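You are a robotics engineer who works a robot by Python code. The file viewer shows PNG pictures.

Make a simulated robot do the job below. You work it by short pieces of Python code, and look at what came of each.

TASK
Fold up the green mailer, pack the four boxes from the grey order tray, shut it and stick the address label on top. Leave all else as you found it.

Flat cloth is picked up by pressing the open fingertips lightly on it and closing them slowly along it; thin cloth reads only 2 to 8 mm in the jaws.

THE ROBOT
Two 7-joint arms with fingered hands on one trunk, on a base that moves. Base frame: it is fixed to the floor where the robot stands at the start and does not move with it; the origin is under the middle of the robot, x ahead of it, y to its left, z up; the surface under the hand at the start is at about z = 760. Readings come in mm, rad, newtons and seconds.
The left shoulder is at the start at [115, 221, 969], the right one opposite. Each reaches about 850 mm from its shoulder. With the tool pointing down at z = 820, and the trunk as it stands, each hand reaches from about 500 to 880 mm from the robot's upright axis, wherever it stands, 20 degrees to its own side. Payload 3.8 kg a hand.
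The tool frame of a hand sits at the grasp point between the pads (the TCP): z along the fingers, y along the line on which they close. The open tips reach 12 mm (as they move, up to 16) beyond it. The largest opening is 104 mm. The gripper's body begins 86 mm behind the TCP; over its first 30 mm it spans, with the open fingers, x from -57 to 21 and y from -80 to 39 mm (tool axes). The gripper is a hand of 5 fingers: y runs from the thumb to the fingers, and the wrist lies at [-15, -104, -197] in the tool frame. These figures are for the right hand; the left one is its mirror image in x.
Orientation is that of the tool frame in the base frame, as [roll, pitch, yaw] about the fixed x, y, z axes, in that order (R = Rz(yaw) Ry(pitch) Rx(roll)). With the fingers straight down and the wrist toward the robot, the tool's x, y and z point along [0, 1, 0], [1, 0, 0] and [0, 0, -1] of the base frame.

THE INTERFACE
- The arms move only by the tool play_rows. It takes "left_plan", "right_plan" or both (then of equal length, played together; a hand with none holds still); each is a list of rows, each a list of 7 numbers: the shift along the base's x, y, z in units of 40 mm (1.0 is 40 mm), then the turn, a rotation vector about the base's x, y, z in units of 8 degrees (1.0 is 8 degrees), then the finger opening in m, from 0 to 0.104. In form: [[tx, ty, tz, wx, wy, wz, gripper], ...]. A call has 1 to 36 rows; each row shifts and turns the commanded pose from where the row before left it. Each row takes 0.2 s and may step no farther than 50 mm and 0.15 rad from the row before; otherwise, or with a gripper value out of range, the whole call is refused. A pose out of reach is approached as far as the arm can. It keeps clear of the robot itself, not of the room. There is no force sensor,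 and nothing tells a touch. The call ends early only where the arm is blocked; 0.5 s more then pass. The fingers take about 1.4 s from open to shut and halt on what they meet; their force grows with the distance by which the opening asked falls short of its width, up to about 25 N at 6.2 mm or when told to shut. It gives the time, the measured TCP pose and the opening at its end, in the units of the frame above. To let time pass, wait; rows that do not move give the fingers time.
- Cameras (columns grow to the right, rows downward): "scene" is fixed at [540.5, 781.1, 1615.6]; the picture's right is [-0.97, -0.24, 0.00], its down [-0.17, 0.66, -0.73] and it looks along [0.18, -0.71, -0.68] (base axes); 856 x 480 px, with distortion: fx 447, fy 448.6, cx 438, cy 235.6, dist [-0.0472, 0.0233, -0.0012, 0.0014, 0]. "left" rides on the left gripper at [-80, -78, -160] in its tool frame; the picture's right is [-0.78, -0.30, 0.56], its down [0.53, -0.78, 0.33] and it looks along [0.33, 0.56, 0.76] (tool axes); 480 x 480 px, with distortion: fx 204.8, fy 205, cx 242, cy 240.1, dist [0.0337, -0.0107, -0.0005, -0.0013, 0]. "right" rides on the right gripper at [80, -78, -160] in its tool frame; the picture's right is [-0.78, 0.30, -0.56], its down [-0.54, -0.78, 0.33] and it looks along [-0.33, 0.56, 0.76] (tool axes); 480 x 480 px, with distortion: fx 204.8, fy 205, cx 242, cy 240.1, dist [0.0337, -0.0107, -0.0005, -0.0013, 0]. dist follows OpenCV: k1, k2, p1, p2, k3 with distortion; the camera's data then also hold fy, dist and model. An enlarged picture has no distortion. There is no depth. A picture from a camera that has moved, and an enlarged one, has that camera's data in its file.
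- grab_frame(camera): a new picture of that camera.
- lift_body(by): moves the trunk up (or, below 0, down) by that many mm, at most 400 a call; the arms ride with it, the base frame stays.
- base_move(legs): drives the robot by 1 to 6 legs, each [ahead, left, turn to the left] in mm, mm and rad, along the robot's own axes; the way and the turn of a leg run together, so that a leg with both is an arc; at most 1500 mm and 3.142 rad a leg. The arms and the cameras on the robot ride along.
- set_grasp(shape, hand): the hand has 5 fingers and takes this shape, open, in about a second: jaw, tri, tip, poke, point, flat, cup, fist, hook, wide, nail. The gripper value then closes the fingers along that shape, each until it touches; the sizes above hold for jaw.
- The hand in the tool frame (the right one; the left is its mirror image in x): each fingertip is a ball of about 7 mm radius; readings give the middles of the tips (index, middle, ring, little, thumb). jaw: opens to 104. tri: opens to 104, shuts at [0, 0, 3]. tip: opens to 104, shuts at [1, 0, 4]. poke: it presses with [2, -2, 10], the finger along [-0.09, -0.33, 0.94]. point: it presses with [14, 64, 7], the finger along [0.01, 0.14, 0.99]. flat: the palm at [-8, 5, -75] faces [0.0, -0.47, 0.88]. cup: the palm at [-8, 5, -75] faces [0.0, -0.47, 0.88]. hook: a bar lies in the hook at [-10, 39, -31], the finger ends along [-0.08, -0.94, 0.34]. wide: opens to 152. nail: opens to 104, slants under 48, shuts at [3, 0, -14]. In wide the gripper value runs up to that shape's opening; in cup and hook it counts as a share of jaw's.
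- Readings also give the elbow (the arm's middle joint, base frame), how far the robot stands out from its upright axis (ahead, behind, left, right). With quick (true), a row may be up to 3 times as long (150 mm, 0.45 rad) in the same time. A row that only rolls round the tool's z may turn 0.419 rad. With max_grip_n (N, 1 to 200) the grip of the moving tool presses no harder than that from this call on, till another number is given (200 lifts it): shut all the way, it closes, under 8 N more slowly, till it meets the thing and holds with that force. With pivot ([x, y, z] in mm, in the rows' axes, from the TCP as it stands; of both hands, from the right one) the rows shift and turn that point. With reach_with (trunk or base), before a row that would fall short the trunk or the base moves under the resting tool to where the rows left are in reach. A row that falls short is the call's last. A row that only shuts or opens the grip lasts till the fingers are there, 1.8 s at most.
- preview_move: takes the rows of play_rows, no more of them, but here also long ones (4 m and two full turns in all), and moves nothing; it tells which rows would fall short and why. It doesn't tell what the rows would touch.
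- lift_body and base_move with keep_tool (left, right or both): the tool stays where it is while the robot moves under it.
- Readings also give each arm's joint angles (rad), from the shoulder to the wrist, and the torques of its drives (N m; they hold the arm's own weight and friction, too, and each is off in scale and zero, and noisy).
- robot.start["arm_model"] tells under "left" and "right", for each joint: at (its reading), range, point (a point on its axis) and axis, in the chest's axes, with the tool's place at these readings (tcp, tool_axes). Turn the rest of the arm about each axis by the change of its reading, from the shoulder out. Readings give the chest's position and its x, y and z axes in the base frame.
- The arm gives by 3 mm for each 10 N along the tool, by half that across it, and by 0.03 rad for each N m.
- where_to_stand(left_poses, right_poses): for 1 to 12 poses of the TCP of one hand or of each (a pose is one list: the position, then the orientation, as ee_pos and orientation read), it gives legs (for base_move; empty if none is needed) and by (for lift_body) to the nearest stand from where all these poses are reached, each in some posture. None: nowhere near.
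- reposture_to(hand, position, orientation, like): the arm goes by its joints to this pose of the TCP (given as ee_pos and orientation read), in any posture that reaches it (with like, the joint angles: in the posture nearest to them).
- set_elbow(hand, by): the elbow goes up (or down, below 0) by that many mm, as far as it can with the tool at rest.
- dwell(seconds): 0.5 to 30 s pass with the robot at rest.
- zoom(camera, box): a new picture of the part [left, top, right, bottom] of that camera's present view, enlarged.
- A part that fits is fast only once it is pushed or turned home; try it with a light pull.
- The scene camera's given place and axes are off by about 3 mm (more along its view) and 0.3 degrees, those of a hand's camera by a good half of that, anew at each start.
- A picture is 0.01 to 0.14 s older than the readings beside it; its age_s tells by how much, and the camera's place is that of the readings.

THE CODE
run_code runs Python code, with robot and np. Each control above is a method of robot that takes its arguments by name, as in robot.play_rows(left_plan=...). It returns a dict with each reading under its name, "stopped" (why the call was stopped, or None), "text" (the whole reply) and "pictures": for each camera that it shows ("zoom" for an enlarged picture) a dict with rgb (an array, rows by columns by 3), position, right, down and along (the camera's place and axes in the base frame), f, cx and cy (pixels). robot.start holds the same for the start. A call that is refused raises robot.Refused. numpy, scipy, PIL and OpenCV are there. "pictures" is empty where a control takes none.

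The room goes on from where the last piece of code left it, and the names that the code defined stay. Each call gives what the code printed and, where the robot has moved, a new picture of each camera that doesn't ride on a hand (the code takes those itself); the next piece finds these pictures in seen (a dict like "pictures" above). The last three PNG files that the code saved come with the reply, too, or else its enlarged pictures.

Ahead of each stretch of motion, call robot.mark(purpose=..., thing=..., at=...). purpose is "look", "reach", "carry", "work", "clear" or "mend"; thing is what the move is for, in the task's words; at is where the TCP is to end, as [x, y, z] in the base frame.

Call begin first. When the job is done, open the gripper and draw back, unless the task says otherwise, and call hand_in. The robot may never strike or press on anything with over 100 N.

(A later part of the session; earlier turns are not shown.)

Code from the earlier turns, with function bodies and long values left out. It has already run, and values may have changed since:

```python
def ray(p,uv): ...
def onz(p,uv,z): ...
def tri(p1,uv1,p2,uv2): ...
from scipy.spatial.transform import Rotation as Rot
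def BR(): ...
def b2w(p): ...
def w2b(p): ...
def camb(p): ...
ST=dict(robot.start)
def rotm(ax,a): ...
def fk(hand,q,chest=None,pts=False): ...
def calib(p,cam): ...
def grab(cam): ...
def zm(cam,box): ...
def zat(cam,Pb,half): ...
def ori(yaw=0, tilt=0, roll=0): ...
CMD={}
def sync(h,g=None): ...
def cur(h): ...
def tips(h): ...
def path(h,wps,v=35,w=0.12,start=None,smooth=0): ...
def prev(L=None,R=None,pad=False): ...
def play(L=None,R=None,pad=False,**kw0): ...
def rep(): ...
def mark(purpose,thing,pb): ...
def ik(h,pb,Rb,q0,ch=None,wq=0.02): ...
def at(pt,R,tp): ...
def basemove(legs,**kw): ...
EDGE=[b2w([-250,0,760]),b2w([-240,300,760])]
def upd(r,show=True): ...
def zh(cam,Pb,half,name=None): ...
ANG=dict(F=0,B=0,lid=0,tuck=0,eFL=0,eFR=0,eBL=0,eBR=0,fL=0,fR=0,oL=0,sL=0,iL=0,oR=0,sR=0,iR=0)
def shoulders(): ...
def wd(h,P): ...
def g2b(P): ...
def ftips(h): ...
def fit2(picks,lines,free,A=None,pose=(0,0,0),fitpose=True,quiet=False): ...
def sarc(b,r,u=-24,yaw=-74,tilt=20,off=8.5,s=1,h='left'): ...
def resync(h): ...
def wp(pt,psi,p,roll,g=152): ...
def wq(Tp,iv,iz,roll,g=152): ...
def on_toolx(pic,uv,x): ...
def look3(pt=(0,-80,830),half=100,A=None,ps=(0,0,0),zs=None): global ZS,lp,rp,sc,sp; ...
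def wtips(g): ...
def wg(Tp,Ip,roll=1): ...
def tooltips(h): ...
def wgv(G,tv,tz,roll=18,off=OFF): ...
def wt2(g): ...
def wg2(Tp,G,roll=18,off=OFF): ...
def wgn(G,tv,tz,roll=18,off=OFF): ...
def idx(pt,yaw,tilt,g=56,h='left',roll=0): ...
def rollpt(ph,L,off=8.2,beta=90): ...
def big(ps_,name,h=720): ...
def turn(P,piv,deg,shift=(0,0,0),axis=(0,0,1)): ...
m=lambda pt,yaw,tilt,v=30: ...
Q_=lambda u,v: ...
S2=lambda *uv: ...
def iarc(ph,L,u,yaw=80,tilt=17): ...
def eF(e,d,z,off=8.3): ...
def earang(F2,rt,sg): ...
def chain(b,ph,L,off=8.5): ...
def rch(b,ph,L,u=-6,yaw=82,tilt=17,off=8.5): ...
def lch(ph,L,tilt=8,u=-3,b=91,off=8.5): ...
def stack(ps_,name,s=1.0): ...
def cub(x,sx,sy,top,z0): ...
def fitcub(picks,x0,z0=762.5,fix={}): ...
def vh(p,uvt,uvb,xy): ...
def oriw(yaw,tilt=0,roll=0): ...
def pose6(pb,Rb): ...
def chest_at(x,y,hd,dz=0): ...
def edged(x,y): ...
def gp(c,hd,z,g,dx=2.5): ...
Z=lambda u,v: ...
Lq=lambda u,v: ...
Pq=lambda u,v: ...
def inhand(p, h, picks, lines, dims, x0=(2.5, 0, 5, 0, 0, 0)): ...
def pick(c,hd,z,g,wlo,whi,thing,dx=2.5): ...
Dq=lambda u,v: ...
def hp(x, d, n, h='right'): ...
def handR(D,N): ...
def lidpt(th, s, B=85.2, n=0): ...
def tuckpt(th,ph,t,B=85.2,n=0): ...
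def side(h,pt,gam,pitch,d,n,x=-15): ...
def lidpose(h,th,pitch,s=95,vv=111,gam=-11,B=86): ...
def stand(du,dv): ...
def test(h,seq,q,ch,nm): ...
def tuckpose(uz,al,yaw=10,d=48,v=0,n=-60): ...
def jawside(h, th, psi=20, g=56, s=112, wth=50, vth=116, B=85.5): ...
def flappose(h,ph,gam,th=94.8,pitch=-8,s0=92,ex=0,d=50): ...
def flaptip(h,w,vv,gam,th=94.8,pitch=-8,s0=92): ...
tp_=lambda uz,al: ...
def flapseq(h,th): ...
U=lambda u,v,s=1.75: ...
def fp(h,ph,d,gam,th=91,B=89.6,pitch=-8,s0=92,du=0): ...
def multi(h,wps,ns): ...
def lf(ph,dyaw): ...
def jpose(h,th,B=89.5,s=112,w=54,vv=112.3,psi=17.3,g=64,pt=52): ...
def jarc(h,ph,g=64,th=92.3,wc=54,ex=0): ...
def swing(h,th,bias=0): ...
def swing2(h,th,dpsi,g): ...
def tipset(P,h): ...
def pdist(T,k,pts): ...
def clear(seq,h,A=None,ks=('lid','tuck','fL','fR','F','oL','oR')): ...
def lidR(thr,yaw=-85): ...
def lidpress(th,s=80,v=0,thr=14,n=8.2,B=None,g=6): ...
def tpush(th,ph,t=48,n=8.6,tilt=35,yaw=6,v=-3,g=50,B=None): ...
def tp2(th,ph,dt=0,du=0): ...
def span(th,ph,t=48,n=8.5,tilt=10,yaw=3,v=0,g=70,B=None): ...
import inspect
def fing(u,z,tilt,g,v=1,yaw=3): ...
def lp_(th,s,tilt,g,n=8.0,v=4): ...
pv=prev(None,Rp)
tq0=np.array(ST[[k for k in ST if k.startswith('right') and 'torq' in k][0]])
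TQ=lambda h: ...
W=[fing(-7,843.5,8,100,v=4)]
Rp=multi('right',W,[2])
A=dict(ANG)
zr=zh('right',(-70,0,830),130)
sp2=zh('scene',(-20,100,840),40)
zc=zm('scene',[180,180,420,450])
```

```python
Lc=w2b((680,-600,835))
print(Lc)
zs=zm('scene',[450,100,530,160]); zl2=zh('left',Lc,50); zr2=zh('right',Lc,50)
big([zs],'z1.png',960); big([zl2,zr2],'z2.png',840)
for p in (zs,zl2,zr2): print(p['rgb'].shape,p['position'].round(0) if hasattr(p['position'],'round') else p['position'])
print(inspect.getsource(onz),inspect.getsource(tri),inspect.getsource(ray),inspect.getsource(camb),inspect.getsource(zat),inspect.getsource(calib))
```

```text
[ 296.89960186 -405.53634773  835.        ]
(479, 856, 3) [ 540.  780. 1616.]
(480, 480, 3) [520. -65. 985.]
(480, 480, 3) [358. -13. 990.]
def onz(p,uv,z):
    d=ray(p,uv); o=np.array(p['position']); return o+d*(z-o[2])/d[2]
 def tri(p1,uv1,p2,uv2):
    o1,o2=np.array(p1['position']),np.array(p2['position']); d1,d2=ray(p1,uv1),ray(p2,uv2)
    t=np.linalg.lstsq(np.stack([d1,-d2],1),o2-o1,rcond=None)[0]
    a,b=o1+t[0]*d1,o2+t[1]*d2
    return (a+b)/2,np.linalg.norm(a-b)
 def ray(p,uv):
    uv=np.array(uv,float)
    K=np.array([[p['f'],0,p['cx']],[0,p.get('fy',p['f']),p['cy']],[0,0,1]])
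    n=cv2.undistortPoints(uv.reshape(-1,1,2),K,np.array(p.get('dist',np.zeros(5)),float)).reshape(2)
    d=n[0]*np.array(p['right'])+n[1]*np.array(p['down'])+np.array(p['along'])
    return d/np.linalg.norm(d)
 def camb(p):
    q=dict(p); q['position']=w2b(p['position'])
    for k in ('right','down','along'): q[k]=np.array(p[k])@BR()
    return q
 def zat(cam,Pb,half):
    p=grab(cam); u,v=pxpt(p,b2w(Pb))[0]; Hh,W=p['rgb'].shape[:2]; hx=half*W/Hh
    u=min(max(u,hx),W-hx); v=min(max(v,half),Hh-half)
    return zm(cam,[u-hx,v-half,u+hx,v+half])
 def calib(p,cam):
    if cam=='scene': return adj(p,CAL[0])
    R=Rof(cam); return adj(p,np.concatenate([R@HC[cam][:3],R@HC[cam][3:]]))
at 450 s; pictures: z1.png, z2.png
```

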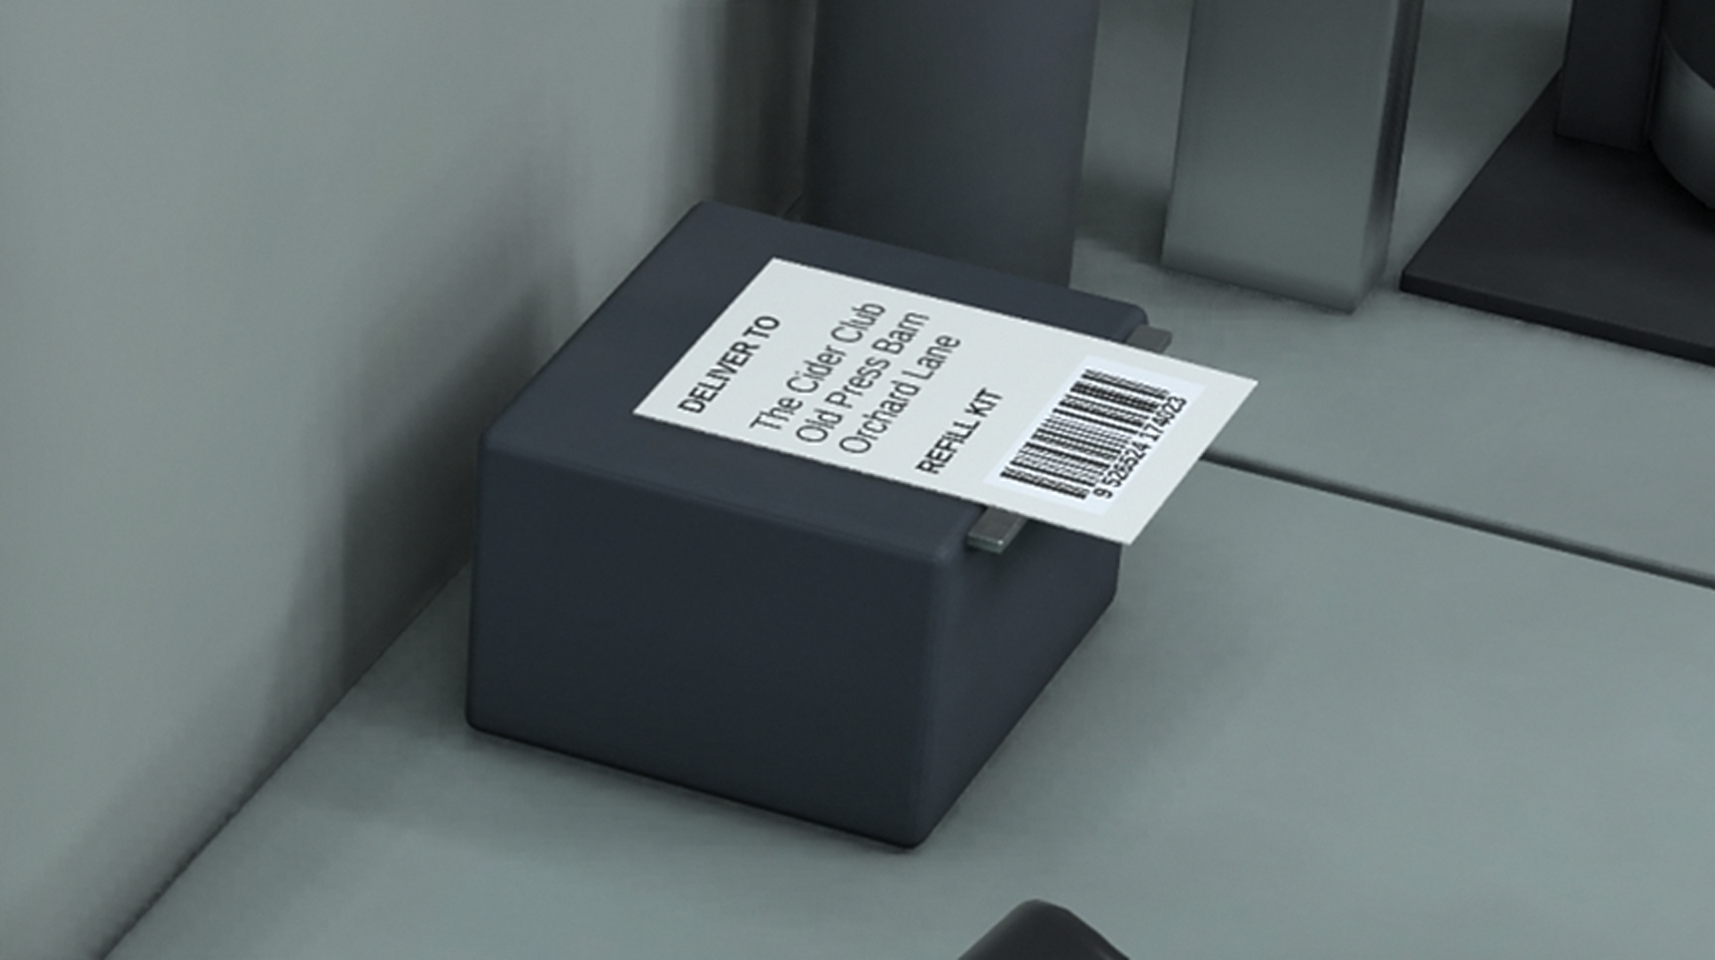

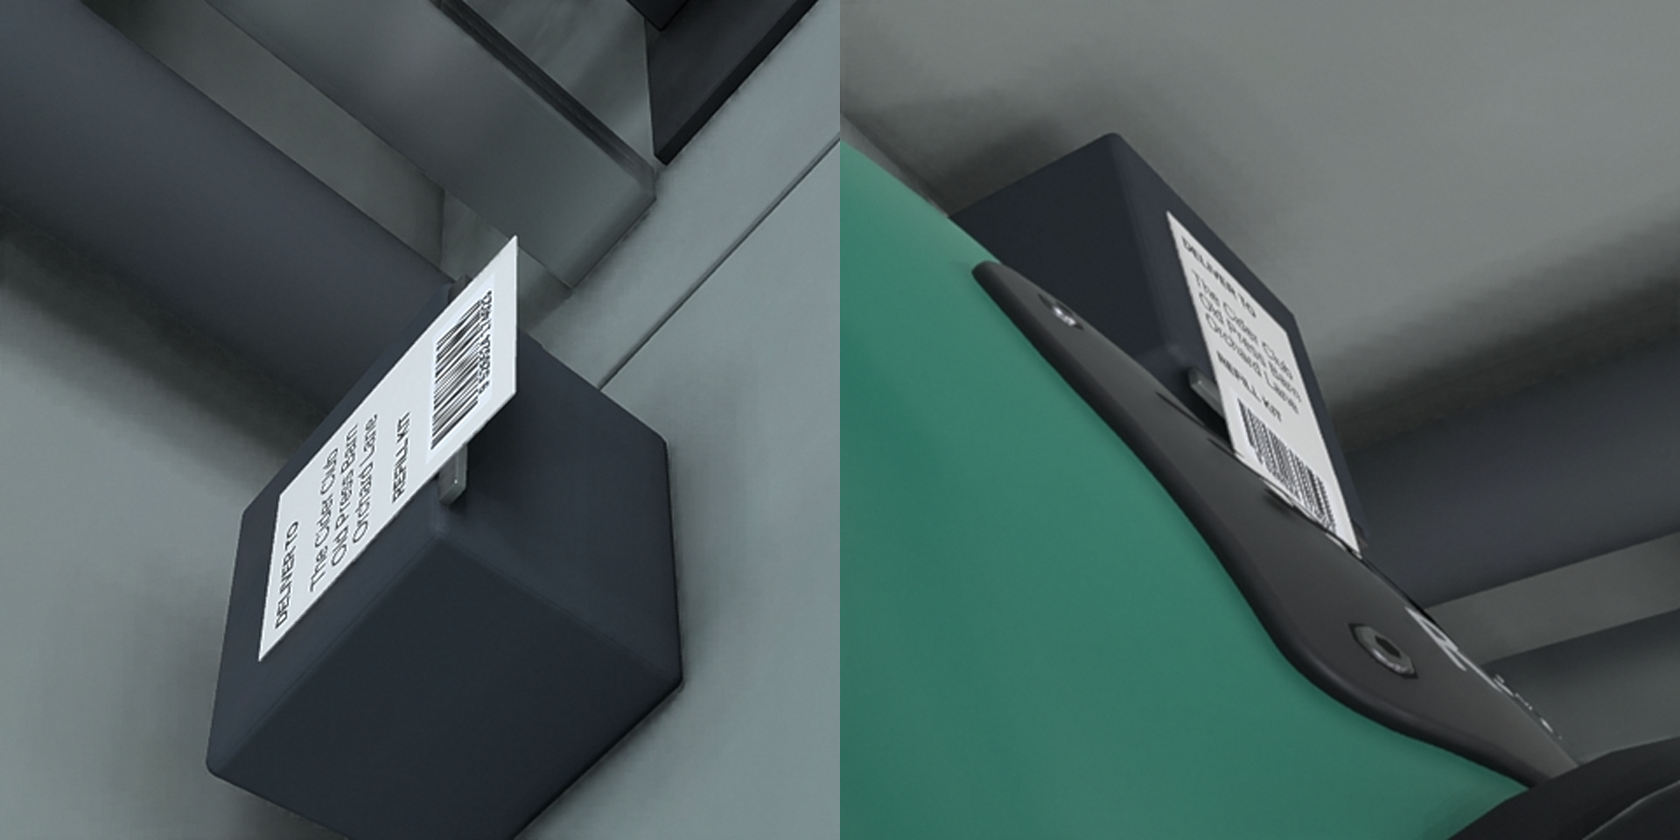

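```python
s2=960/479
Z=lambda u,v:((u+.5)/s2-.5,(v+.5)/s2-.5)
def trin(obs):
    A_=np.zeros((3,3)); b=np.zeros(3)
    for p,uv in obs:
        d=ray(p,uv); o=np.array(p['position']); M=np.eye(3)-np.outer(d,d); A_+=M; b+=M@o
    X=np.linalg.solve(A_,b)
    return X,[round(float(np.linalg.norm(np.cross(X-np.array(p['position']),ray(p,uv)))),1) for p,uv in obs]
obs={'farL':[(zs,Z(632,412)),(zl2,U(259,661)),(zr2,U(1167-840,212))],
'farR':[(zs,Z(772,257)),(zl2,U(280,495)),(zr2,U(1283-840,330))],
'nearR':[(zs,Z(1259,381)),(zl2,U(516,235)),(zr2,U(1361-840,555))],
'nearL':[(zs,Z(1130,545)),(zl2,U(517,395)),(zr2,U(1235-840,457))],
'barL':[(zs,Z(1002,544)),(zl2,U(455,494))],
'botFL':[(zs,Z(918,850)),(zl2,U(683,688))]}
LB={}
for k,o in obs.items():
    X,r=trin(o); LB[k]=X; print(k,X.round(1),w2b(X).round(1),r)
for k,uv in dict(fl=(918,850),bl=(468,725),fr=(1117,598),wall1=(105,958),wall2=(470,570),post=(1355,312),post2=(1163,265),tray=(1402,290),tray2=(1714,365),seam1=(1210,460),seam2=(1714,583)).items(): print(k,onz(zs,Z(*uv),760).round(0),w2b(onz(zs,Z(*uv),760)).round(0))
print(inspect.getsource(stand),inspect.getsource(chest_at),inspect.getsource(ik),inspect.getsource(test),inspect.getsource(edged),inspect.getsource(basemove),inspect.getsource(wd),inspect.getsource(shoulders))
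print({k:ST[k] for k in ST if not k.startswith(('left','right')) and k not in ('text','pictures')})
```

```text
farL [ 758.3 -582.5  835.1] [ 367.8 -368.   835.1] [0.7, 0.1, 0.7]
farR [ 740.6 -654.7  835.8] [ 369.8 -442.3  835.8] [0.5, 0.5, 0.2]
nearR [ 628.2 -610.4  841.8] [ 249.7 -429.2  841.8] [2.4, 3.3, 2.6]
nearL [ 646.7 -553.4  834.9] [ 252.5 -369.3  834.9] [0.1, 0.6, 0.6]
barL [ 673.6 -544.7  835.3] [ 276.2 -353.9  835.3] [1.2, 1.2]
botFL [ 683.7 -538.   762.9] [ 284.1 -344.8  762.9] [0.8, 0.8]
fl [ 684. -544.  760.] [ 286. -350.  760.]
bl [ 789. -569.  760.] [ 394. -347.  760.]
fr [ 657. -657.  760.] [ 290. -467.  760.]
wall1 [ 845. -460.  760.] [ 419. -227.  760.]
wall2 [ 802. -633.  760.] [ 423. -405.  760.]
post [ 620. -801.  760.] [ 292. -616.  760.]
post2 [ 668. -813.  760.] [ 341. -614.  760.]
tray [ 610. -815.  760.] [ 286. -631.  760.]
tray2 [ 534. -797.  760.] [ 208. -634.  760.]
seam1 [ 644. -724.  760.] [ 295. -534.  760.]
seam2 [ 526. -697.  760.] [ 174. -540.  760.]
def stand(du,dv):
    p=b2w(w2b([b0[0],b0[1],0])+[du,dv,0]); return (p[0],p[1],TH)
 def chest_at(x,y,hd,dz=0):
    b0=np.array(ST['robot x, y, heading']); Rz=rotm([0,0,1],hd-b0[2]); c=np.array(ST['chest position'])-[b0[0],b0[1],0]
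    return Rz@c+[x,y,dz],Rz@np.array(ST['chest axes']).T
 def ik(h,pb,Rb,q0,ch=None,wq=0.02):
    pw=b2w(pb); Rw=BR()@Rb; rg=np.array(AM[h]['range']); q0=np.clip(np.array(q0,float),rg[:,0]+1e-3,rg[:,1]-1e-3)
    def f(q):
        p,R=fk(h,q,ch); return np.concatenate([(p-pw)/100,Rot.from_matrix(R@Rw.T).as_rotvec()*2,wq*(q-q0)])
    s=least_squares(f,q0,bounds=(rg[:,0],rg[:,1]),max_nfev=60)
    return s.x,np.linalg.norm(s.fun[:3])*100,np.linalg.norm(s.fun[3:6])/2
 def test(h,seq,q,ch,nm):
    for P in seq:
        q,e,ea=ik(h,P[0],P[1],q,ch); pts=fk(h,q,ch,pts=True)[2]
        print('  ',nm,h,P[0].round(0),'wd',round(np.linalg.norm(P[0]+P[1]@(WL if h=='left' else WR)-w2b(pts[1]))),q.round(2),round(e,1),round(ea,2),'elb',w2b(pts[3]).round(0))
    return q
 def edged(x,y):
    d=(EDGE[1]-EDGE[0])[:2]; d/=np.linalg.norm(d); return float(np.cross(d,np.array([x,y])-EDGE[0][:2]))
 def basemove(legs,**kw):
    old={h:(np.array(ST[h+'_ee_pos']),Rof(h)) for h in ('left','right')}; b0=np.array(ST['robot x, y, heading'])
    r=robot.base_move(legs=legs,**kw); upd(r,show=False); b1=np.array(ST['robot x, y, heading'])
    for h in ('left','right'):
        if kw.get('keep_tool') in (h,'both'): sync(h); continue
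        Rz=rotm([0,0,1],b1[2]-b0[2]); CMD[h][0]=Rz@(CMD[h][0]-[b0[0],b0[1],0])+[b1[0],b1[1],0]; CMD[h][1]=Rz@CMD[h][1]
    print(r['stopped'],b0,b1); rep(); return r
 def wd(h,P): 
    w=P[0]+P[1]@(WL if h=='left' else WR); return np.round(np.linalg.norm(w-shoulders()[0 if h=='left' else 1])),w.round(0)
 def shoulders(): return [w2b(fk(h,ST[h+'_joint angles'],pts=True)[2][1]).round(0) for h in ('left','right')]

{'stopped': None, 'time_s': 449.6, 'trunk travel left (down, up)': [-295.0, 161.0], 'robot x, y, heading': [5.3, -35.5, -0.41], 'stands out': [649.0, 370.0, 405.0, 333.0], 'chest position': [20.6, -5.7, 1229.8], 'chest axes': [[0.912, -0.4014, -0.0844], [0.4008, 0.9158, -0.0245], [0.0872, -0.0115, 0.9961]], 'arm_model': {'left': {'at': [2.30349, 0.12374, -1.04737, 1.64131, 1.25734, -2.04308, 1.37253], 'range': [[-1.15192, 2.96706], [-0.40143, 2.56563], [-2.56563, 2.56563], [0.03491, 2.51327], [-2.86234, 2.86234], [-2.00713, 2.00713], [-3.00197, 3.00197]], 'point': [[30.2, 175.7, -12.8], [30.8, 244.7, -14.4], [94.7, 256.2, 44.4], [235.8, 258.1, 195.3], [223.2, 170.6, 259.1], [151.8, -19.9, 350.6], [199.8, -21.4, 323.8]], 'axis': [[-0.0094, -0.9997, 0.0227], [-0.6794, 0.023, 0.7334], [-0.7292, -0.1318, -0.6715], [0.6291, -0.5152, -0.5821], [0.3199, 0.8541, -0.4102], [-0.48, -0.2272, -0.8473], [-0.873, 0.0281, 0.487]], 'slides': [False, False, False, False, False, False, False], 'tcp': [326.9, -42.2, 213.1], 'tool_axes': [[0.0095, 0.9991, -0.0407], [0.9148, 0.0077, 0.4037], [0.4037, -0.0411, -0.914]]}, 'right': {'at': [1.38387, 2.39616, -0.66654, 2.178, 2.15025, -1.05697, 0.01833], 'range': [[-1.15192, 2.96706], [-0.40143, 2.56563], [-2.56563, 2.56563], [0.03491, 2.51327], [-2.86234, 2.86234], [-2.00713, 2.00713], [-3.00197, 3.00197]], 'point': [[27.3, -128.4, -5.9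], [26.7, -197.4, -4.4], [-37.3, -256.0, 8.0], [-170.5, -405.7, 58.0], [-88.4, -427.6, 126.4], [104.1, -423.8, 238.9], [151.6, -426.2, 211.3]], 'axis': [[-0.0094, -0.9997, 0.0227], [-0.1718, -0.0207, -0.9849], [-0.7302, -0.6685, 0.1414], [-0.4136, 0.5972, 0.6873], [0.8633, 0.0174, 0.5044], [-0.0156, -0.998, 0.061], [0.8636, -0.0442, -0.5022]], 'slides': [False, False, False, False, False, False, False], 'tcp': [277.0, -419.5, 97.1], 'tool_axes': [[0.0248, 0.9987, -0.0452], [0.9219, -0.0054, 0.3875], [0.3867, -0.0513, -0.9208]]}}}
at 450 s; pictures: none, as the robot has not moved
```

```python
X,r=trin(obs['nearR'][:2]); print(w2b(X).round(1),r)
for k in ('farL','farR','nearR','nearL'): print(k,[w2b(onz(p,uv,835.3)).round(1)[:2].tolist() for p,uv in obs[k]])
def wpose(P): return list(map(float,b2w(P[0])))+list(map(float,Rot.from_matrix(BR()@P[1]).as_euler('xyz')))
def pin(u,v,z,tilt,g,yaw=0.6,roll=0):
    Q=ori(yaw,tilt,roll); return (at((u,v,z),Q,(0,0,3.5)),Q,g)
Rs=[pin(200,-407,850,60,30),pin(266,-407,835.3,62,30),pin(266,-407,890,62,0),pin(-44,-20,900,62,0),pin(-44,-20,870,66,0),pin(-110,-20,880,60,30)]
Ls=[(np.array([90,40,920.]),ori(-85,0),6),(np.array([40,-20,850.]),ori(-85,0),6),(np.array([-40,-20,850.]),ori(-85,0),6)]
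r=robot.where_to_stand(right_poses=[wpose(P) for P in Rs],left_poses=[wpose(P) for P in Ls]); print(r['text'])
r=robot.where_to_stand(right_poses=[wpose(P) for P in Rs[:3]]); print(r['text'])
print(shoulders(),[wd('right',P) for P in Rs])
```

```text
[ 255.3 -445.9  834.9] [0.1, 0.1]
farL [[367.5, -366.4], [367.5, -367.6], [368.7, -369.3]]
farR [[370.3, -442.5], [370.6, -444.3], [372.3, -444.6]]
nearR [[255.2, -445.1], [254.7, -444.8], [270.2, -449.7]]
nearL [[252.4, -368.5], [250.7, -366.4], [253.0, -370.0]]
legs: [[75.0, -75.0, 0.0], [0.0, 0.0, 0.262]]
by: -100.0
legs: [[0.0, 0.0, 0.262]]
by: -200.0
[array([-431.,  231., 1207.]), array([-499., -205., 1228.])] [(np.float64(638.0), array([ -25., -424.,  860.])), (np.float64(701.0), array([  40., -424.,  838.])), (np.float64(672.0), array([  40., -424.,  892.])), (np.float64(432.0), array([-270.,  -37.,  902.])), (np.float64(468.0), array([-269.,  -37.,  857.])), (np.float64(411.0), array([-335.,  -37.,  890.]))]
at 450 s; pictures: scene
```

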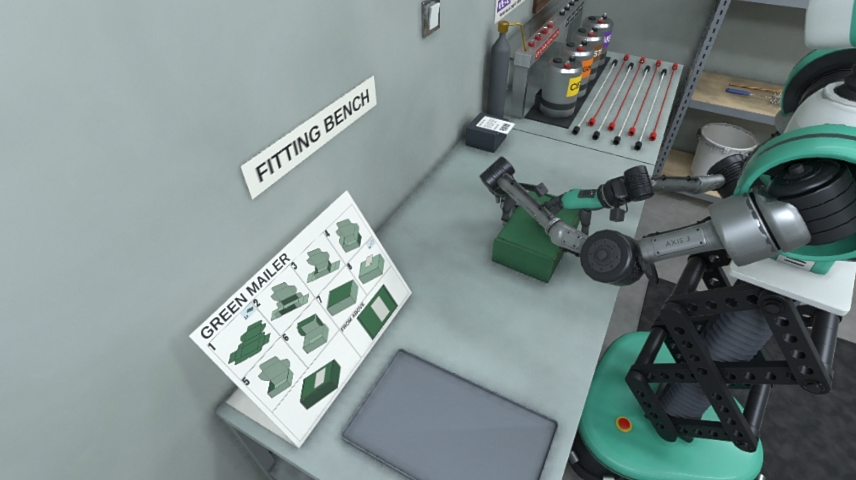

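```python
for k in ('trunk travel left (down, up)','robot x, y, heading','stands out','chest position','chest axes'): print(k,robot.start[k])
c0=np.array(robot.start['chest position']); C0=np.array(robot.start['chest axes']).T
b=np.array(ST['robot x, y, heading']); Rz=rotm([0,0,1],b[2])
ch0=(Rz@c0+[b[0],b[1],0],Rz@C0)
print([w2b(fk(h,ST[h+'_joint angles'],ch0,pts=True)[2][1]).round(0) for h in ('left','right')])
q=test('right',[(np.array([-60,-60,930.]),ori(0,30),60),pin(50,-300,900,50,30)]+Rs,ST['right_joint angles'],ch0,'low')
q=test('left',Ls,ST['left_joint angles'],ch0,'low')
```

```text
trunk travel left (down, up) [-75.0, 381.0]
robot x, y, heading [0.5, 2.0, -0.001]
stands out [566.0, 368.0, 314.0, 529.0]
chest position [92.1, -24.0, 987.8]
chest axes [[0.9241, 0.0113, -0.3819], [-0.0021, 0.9997, 0.0245], [0.382, -0.0219, 0.9239]]
[array([-358.,  164.,  969.]), array([-420., -274.,  969.])]
   low right [-60. -60. 930.] wd 275 [ 0.91 -0.28 -0.92  2.43 -0.62 -2.01  0.34] 0.0 0.0 elb [-252. -194.  741.]
   low right [  47. -300.  902.] wd 254 [ 0.48  0.1   0.01  2.5   0.2  -1.08 -0.01] 0.0 0.0 elb [-364. -311.  683.]
   low right [ 197. -407.  852.] wd 436 [ 0.7   0.37  0.    1.79  0.58 -0.4  -0.15] 0.0 0.0 elb [-323. -396.  720.]
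   low right [ 263. -407.  837.] wd 502 [ 0.9   0.39 -0.16  1.46  0.65 -0.21 -0.19] 0.0 0.0 elb [-276. -402.  747.]
   low right [ 263. -407.  892.] wd 490 [ 0.97  0.36 -0.1   1.52  0.58 -0.35 -0.15] 0.0 0.0 elb [-259. -397.  757.]
   low right [-47. -20. 902.] wd 288 [ 0.44 -0.01 -1.16  2.38 -1.21 -1.12  0.71] 0.1 0.0 elb [-387. -249.  678.]
   low right [-47. -20. 871.] wd 302 [ 0.43  0.11 -1.18  2.33 -1.35 -1.07  0.93] 0.0 0.0 elb [-394. -284.  676.]
   low right [-113.  -20.  882.] wd 263 [ 0.32  0.09 -1.36  2.47 -1.42 -1.2   0.76] 0.0 0.0 elb [-431. -268.  675.]
   low left [ 90.  40. 920.] wd 478 [ 1.51  0.57 -0.43  1.59  1.5  -1.87 -0.53] 0.0 0.0 elb [-99. 276. 886.]
   low left [ 40. -20. 850.] wd 419 [ 1.3   0.56 -0.49  1.86  1.41 -1.73 -0.39] 0.0 0.0 elb [-121.  274.  835.]
   low left [-40. -20. 850.] wd 342 [ 1.18  0.62 -0.43  2.17  1.46 -1.74 -0.19] 0.0 0.0 elb [-143.  295.  818.]
at 450 s; pictures: none, as the robot has not moved
```

```python
zb=zm('scene',[520,100,856,480]); big([zb],'z1.png',900)
print(zb['rgb'].shape, w2b([5.3,-35.5,0]).round(0), edged(5.3,-35.5), edged(0.5,2), [w2b(e).round(0) for e in EDGE])
sc=grab('scene')
for uv in ((633,333),(600,355),(580,410),(575,450),(690,365),(760,455)): print(uv,[w2b(onz(sc,uv,z)).round(0)[:2].tolist() for z in (200,300)])
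for uv in ((640,215),(655,188),(700,183),(740,183)): print('floor',uv,w2b(onz(sc,uv,0)).round(0))
```

```text
(479, 856, 3) [-503.  -39.    0.] 268.7304901707943 281.910659251902 [array([-230., -139.,  760.]), array([-241.,  161.,  760.])]
(633, 333) [[-360.0, -308.0], [-349.0, -224.0]]
(600, 355) [[-277.0, -154.0], [-271.0, -80.0]]
(580, 410) [[-275.0, 84.0], [-270.0, 140.0]]
(575, 450) [[-300.0, 217.0], [-293.0, 264.0]]
(690, 365) [[-570.0, -270.0], [-544.0, -188.0]]
(760, 455) [[-803.0, -46.0], [-760.0, 20.0]]
floor (640, 215) [ -246. -1290.     0.]
floor (655, 188) [ -273. -1588.     0.]
floor (700, 183) [ -505. -1777.     0.]
floor (740, 183) [ -720. -1901.     0.]
at 450 s; pictures: z1.png
```

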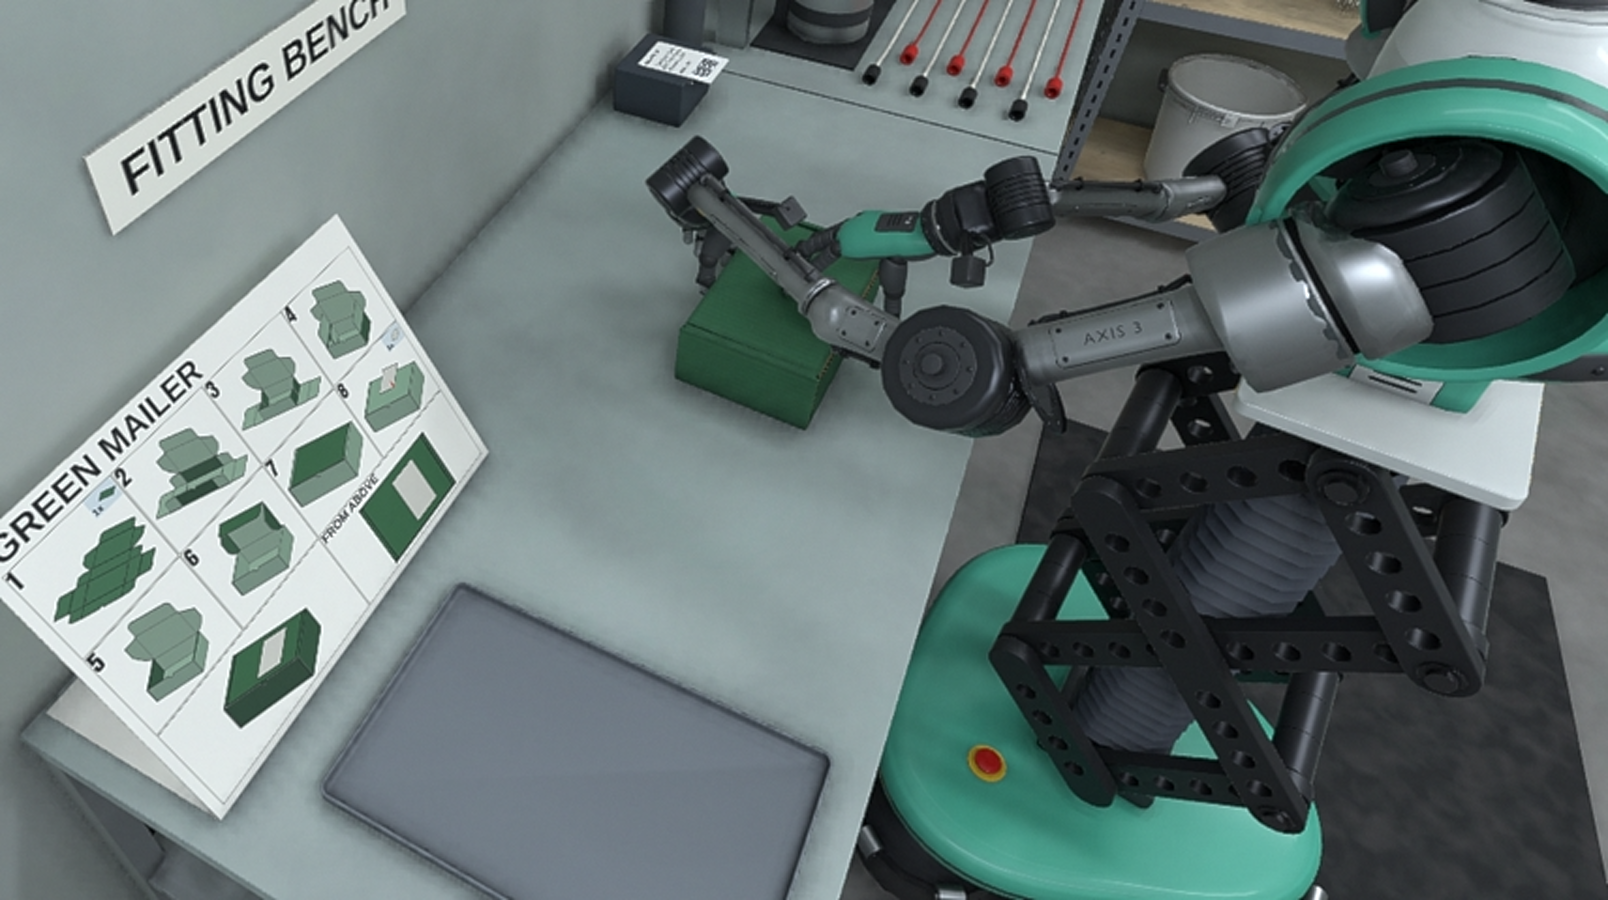

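```python
b0=np.array(ST['robot x, y, heading'])
for dv,dth,dz in ((-110,0.2,-110),(-150,0.2,-100),(-60,0.26,-110)):
    pw=b2w(w2b([b0[0],b0[1],0])+[0,dv,0]); ch=chest_at(pw[0],pw[1],b0[2]+dth,dz)
    print(dv,dth,dz,[w2b(fk(h,ST[h+'_joint angles'],ch,pts=True)[2][1]).round(0) for h in ('left','right')])
    q=test('right',[(np.array([-40,-100,930.]),ori(0,30),60),pin(80,-330,900,50,30)]+Rs,ST['right_joint angles'],ch,'')
    q=test('left',Ls,ST['left_joint angles'],ch,'')
```

```text
-110 0.2 -110 [array([-486.,  130., 1097.]), array([-466., -311., 1118.])]
    right [ -40. -100.  930.] wd 315 [ 0.44  0.22 -0.81  2.28 -0.44 -1.57  0.81] 0.0 0.0 elb [-338. -360.  858.]
    right [  77. -330.  902.] wd 368 [ 0.07  0.69 -0.23  2.07 -0.39 -0.6   1.08] 0.0 0.0 elb [-428. -500.  897.]
    right [ 197. -407.  852.] wd 523 [ 0.49  0.72 -0.57  1.35 -1.45 -0.39  2.33] 0.1 0.0 elb [-340. -495.  927.]
    right [ 263. -407.  837.] wd 589 [ 0.83  0.58 -0.87  0.85 -1.8  -0.49  2.82] 0.1 0.0 elb [-268. -450.  951.]
    right [ 263. -407.  892.] wd 565 [ 0.79  0.65 -0.74  1.06 -1.59 -0.36  2.54] 0.0 0.0 elb [-280. -470.  956.]
    right [-47. -20. 902.] wd 400 [ 0.22  0.11 -1.04  1.94 -1.38 -1.12  1.31] 0.0 0.0 elb [-406. -329.  831.]
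    right [-47. -20. 871.] wd 426 [ 0.23  0.14 -1.09  1.83 -1.51 -1.14  1.5 ] 0.0 0.0 elb [-403. -338.  832.]
    right [-113.  -20.  882.] wd 379 [ 0.1   0.16 -1.16  2.03 -1.48 -1.21  1.32] 0.0 0.0 elb [-443. -342.  827.]
    left [ 90.  40. 920.] wd 583 [ 1.3   0.29 -0.65  0.91  1.32 -1.67 -1.09] 0.0 0.0 elb [-213.  204. 1020.]
    left [ 40. -20. 850.] wd 536 [ 1.04  0.32 -0.69  1.26  1.27 -1.55 -0.92] 0.0 0.0 elb [-244.  210.  952.]
    left [-40. -20. 850.] wd 457 [ 0.85  0.48 -0.66  1.69  1.29 -1.57 -0.72] 0.0 0.0 elb [-288.  250.  917.]
-150 0.2 -100 [array([-486.,   90., 1107.]), array([-466., -351., 1128.])]
    right [ -40. -100.  930.] wd 344 [ 0.48  0.12 -0.89  2.17 -0.52 -1.58  0.85] 0.0 0.0 elb [-332. -370.  868.]
    right [  77. -330.  902.] wd 371 [ 0.17  0.69 -0.4   2.06 -0.53 -0.71  1.2 ] 0.0 0.0 elb [-408. -535.  907.]
    right [ 197. -407.  852.] wd 520 [ 0.5   0.66 -0.62  1.36 -1.38 -0.44  2.2 ] 0.1 0.0 elb [-334. -520.  927.]
    right [ 263. -407.  837.] wd 588 [ 0.82  0.51 -0.88  0.87 -1.71 -0.51  2.69] 0.1 0.0 elb [-265. -474.  952.]
    right [ 263. -407.  892.] wd 563 [ 0.79  0.59 -0.77  1.08 -1.47 -0.42  2.39] 0.0 0.0 elb [-275. -495.  958.]
    right [-47. -20. 902.] wd 433 [ 0.26 -0.   -1.08  1.8  -1.43 -1.14  1.35] 0.0 0.0 elb [-399. -335.  843.]
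    right [-47. -20. 871.] wd 459 [ 0.28  0.03 -1.13  1.68 -1.55 -1.18  1.53] 0.0 0.0 elb [-394. -342.  844.]
    right [-113.  -20.  882.] wd 415 [ 0.14  0.04 -1.2   1.88 -1.51 -1.24  1.34] 0.0 0.0 elb [-434. -347.  836.]
    left [ 90.  40. 920.] wd 585 [ 1.28  0.35 -0.63  0.89  1.34 -1.69 -1.16] 0.0 0.0 elb [-219.  181. 1027.]
    left [ 40. -20. 850.] wd 536 [ 1.01  0.4  -0.66  1.26  1.3  -1.57 -0.99] 0.0 0.0 elb [-253.  190.  959.]
    left [-40. -20. 850.] wd 456 [ 0.8   0.56 -0.61  1.69  1.33 -1.58 -0.8 ] 0.0 0.0 elb [-303.  232.  926.]
-60 0.26 -110 [array([-503.,  181., 1097.]), array([-456., -259., 1118.])]
    right [ -40. -100.  930.] wd 278 [ 0.32  0.39 -0.63  2.42 -0.34 -1.53  0.8 ] 0.0 0.0 elb [-353. -356.  861.]
    right [  77. -330.  902.] wd 369 [-0.12  0.69  0.04  2.07 -0.25 -0.47  0.96] 0.0 0.0 elb [-448. -456.  901.]
    right [ 197. -407.  852.] wd 528 [ 0.3   0.44  0.08  1.31 -0.33  0.12  0.79] 0.0 0.0 elb [-353. -387.  875.]
    right [ 263. -407.  837.] wd 594 [ 0.64  0.34  0.09  0.81 -0.36  0.36  0.65] 0.0 0.0 elb [-273. -351.  908.]
    right [ 263. -407.  892.] wd 570 [ 0.59  0.44 -0.    1.02 -0.32  0.18  0.76] 0.0 0.0 elb [-285. -376.  910.]
    right [-47. -20. 902.] wd 361 [-0.45 -0.4  -0.52  2.1   1.04  0.31 -1.63] 0.2 0.0 elb [-576. -155.  871.]
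    right [-47. -20. 871.] wd 390 [-0.34 -0.21 -0.54  1.98  0.97  0.5  -1.4 ] 0.0 0.0 elb [-553. -205.  846.]
    right [-113.  -20.  882.] wd 340 [-0.61 -0.24 -0.66  2.18  0.98  0.46 -1.55] 0.0 0.0 elb [-622. -201.  883.]
    left [ 90.  40. 920.] wd 600 [ 1.37  0.08 -0.7   0.73  1.28 -1.61 -1.1 ] 0.0 0.0 elb [-217.  214. 1040.]
    left [ 40. -20. 850.] wd 559 [ 1.11  0.13 -0.76  1.1   1.22 -1.51 -0.92] 0.0 0.0 elb [-243.  220.  966.]
    left [-40. -20. 850.] wd 481 [ 0.91  0.29 -0.75  1.57  1.21 -1.55 -0.7 ] 0.0 0.0 elb [-282.  261.  921.]
at 450 s; pictures: none, as the robot has not moved
```

```python
cl,cr=cur('left'),cur('right')
Lp=path('left',[(cl[0]+[8,0,12],None,None,20),(np.array([97,4,900.]),None,None,35),(np.array([94,22,1040.]),ori(-96.5,0),40,42)],smooth=1)
Rp=path('right',[(cr[0]+[0,0,14],None,None,14),(cr[0]+[5,-10,65],ori(2,11),None,35),(np.array([27,-260,1060.]),ori(-11,45),100,44)],smooth=1)
print(len(Lp),len(Rp))
pv=prev(Lp,Rp,pad=True)
if 'fall short' not in pv['text']:
    mark('clear','mailer',Rp[-1][0])
    play(Lp,Rp,pad=True)
    look3((0,0,840),70,A)
    zl=zh('left',(0,0,830),120); sp2=zh('scene',(0,0,820),45); big([zl,sp2],'z1.png',640)
```

```text
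7 10
preview 10 rows: every row is in reach
left fingertips at the last pose, as now bent (base frame): [[581.0, -156.0, 1035.0], [597.0, -162.0, 1035.0], [612.0, -168.0, 1038.0], [626.0, -176.0, 1051.0], [607.0, -107.0, 1036.0]]
right fingertips at the last pose, as now bent (base frame): [[499.0, -402.0, 1098.0], [492.0, -418.0, 1098.0], [482.0, -431.0, 1101.0], [462.0, -438.0, 1112.0], [422.0, -371.0, 1018.0]]
t 452.7
  left [  92.9   22.7 1041.2] err [-1.1  0.7  1.2] [0.2 0.  0.2] w 39.9 q [ 1.19  0.4  -0.63  1.18  1.38 -1.69 -0.98] elbow [-173.  236. 1124.]
  right [  26.5 -259.8 1059.2] err [-0.5  0.2 -0.8] [-0.3  0.2  0.1] w 96.5 q [ 0.34  0.7  -0.52  2.26 -0.31 -1.05  1.01] elbow [-451. -448. 1004.]
at 453 s; pictures: scene, ov.png, ov2.png, z1.png
```

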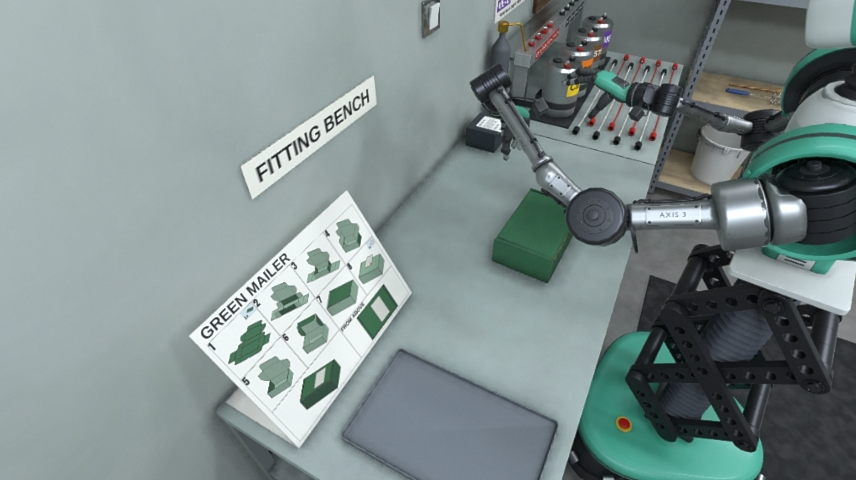

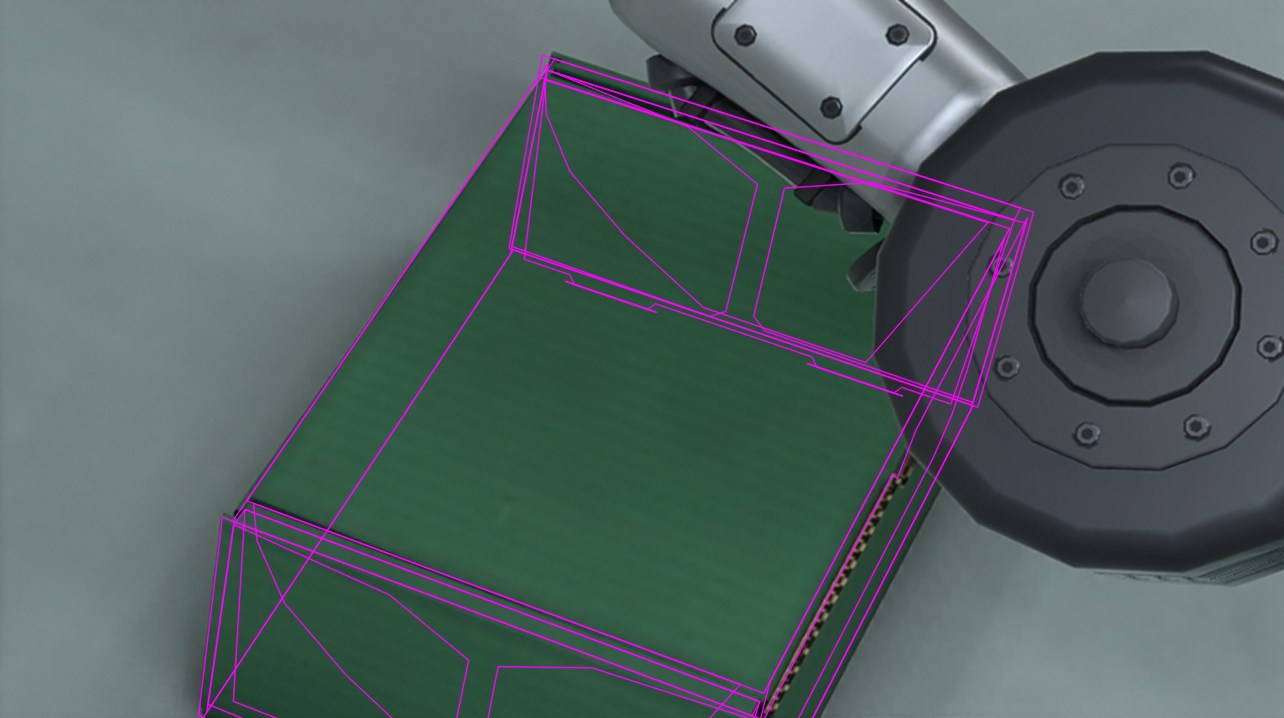

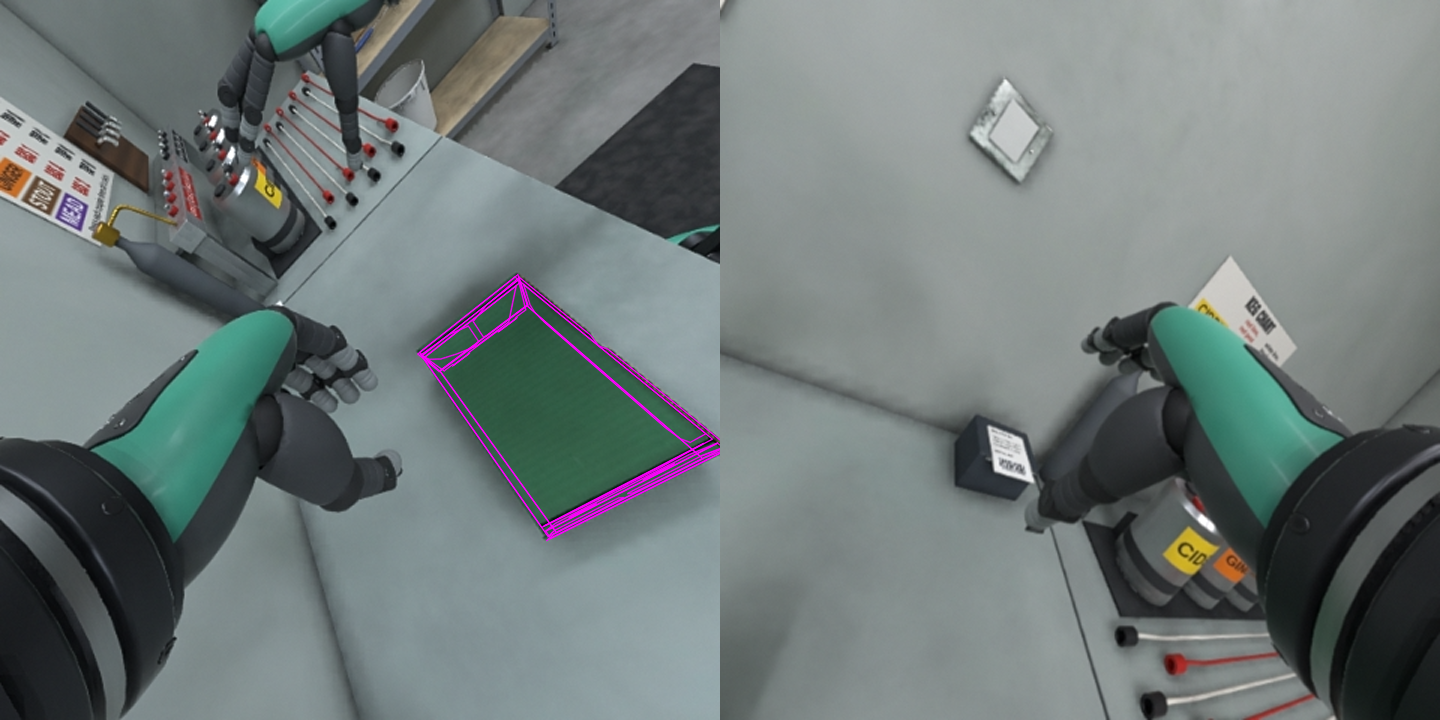

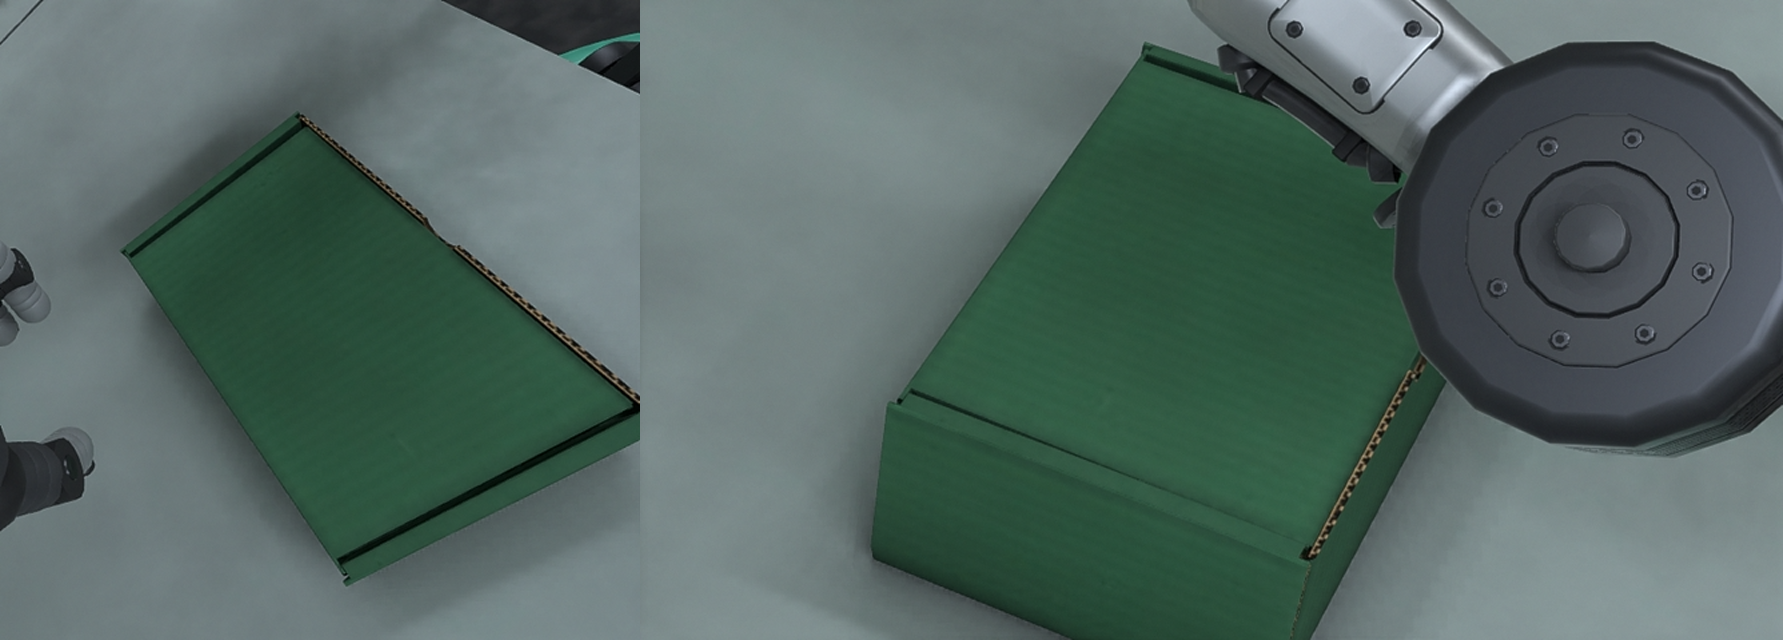

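```python
ANG.update(lid=90,tuck=90,fL=90,fR=90)
mark('reach','address label',pin(266,-407,835.3,62,30)[0])
r=basemove([[4,-110,0.2]])
print(w2b([*ST['robot x, y, heading'][:2],0]).round(0), edged(*ST['robot x, y, heading'][:2]), shoulders())
if not r['stopped'] and edged(*ST['robot x, y, heading'][:2])>245:
    r=robot.lift_body(by=-110); upd(r,show=False); print(r['stopped']); sync('left'); sync('right')
    r=robot.set_grasp(shape='tri',hand='right'); upd(r,show=False); CMD['right'][2]=0.104
    rep(); print(shoulders(),ST['right_fingertips'],ST['stands out'])
```

```text
None [  5.3  -35.5   -0.41] [   4.2   -146.5     -0.229]
t 454.6
  left [ 106.9   19.2 1039.2] err [ 5.4 -1.9 -0.8] [0.2 0.5 0.9] w 40.4 q [ 1.15  0.47 -0.58  1.25  1.42 -1.71 -0.98] elbow [-207.  203. 1118.]
  right [  93.7 -275.3 1058.9] err [ 7.3 -6.9 -1.1] [ 0.2 -0.   0.1] w 96.5 q [ 0.37  0.65 -0.57  2.29 -0.36 -1.13  0.97] elbow [-334. -532.  997.]
[-475. -146.    0.] 244.62625937686454 [array([-432.,   98., 1211.]), array([-419., -344., 1221.])]
at 455 s; pictures: scene
```

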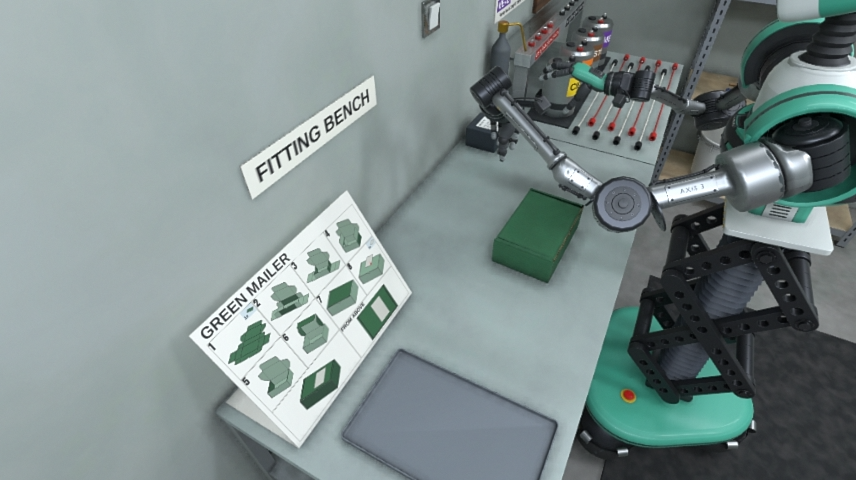

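```python
sync('left'); sync('right')
W=[pin(170,-400,900,56,60,yaw=1.3),pin(235,-407,838,62,34,yaw=1.3),pin(266,-407,835.3,62,30,yaw=1.3),pin(268,-407,890,62,30,yaw=1.3),pin(100,-250,930,62,30,yaw=0),pin(-44,-20,900,62,30,yaw=0),pin(-44,-20,870,66,30,yaw=0),pin(-110,-20,880,60,30,yaw=0)]
print([wd('right',P)[0] for P in W])
Rp=path('right',W,v=45); pv=prev(None,Rp)
q=test('right',W,ST['right_joint angles'],None,'')
r=robot.where_to_stand(right_poses=[wpose(P) for P in W],left_poses=[wpose(P) for P in Ls]); print(r['text'])
sc=grab('scene'); b=np.array(ST['robot x, y, heading'])
n_=np.array([-np.sin(b[2]),np.cos(b[2]),0]); 
for nm,uv in dict(midF=(668,270),lowF=(637,343),topB=(763,257),midB=(812,322),botB=(740,390),botF=(672,390)).items():
    d=ray(sc,uv); o=np.array(sc['position'])
    print(nm,[w2b(o+d*((np.array([b[0],b[1],0])+n_*w_-o)@n_)/(d@n_)).round(0).tolist() for w_ in (100,140)])
```

```text
[np.float64(476.0), np.float64(579.0), np.float64(604.0), np.float64(573.0), np.float64(419.0), np.float64(468.0), np.float64(501.0), np.float64(460.0)]
preview 27 rows: every row is in reach
right fingertips at the last pose, as now bent (base frame): [[419.0, -118.0, 932.0], [415.0, -135.0, 931.0], [408.0, -150.0, 934.0], [387.0, -160.0, 940.0], [361.0, -108.0, 832.0]]
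    right [ 167. -400.  902.] wd 476 [ 0.35  0.85 -0.71  1.6  -1.25 -0.58  2.17] 0.1 0.0 elb [-337. -552. 1031.]
    right [ 232. -407.  840.] wd 579 [ 0.66  0.59 -1.02  0.95 -1.73 -0.73  2.77] 0.1 0.0 elb [-261. -486. 1019.]
    right [ 263. -407.  837.] wd 604 [ 0.79  0.47 -1.1   0.68 -1.81 -0.74  2.93] 0.0 0.0 elb [-229. -452. 1025.]
    right [ 265. -407.  892.] wd 573 [ 0.74  0.62 -0.99  1.   -1.65 -0.62  2.69] 0.0 0.0 elb [-247. -492. 1035.]
    right [  97. -250.  932.] wd 419 [ 0.41  0.72 -1.02  1.86 -1.19 -1.02  1.86] 0.0 0.0 elb [-322. -519. 1007.]
    right [-47. -20. 902.] wd 468 [ 0.29  0.11 -1.32  1.64 -1.5  -1.35  1.62] 0.0 0.0 elb [-351. -353.  935.]
    right [-47. -20. 871.] wd 500 [ 0.31  0.09 -1.36  1.47 -1.59 -1.39  1.78] 0.0 0.0 elb [-347. -345.  936.]
    right [-113.  -20.  882.] wd 460 [ 0.19  0.13 -1.41  1.67 -1.57 -1.44  1.62] 0.0 0.0 elb [-383. -359.  930.]
legs: []
by: -100.0
midF [[-330.0, -41.0, 792.0], [-324.0, -0.0, 828.0]]
lowF [[-347.0, -41.0, 480.0], [-341.0, -1.0, 529.0]]
topB [[-489.0, -47.0, 914.0], [-476.0, -6.0, 945.0]]
midB [[-651.0, -53.0, 777.0], [-632.0, -12.0, 813.0]]
botB [[-641.0, -52.0, 448.0], [-622.0, -12.0, 498.0]]
botF [[-500.0, -47.0, 326.0], [-487.0, -7.0, 382.0]]
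at 455 s; pictures: scene
```

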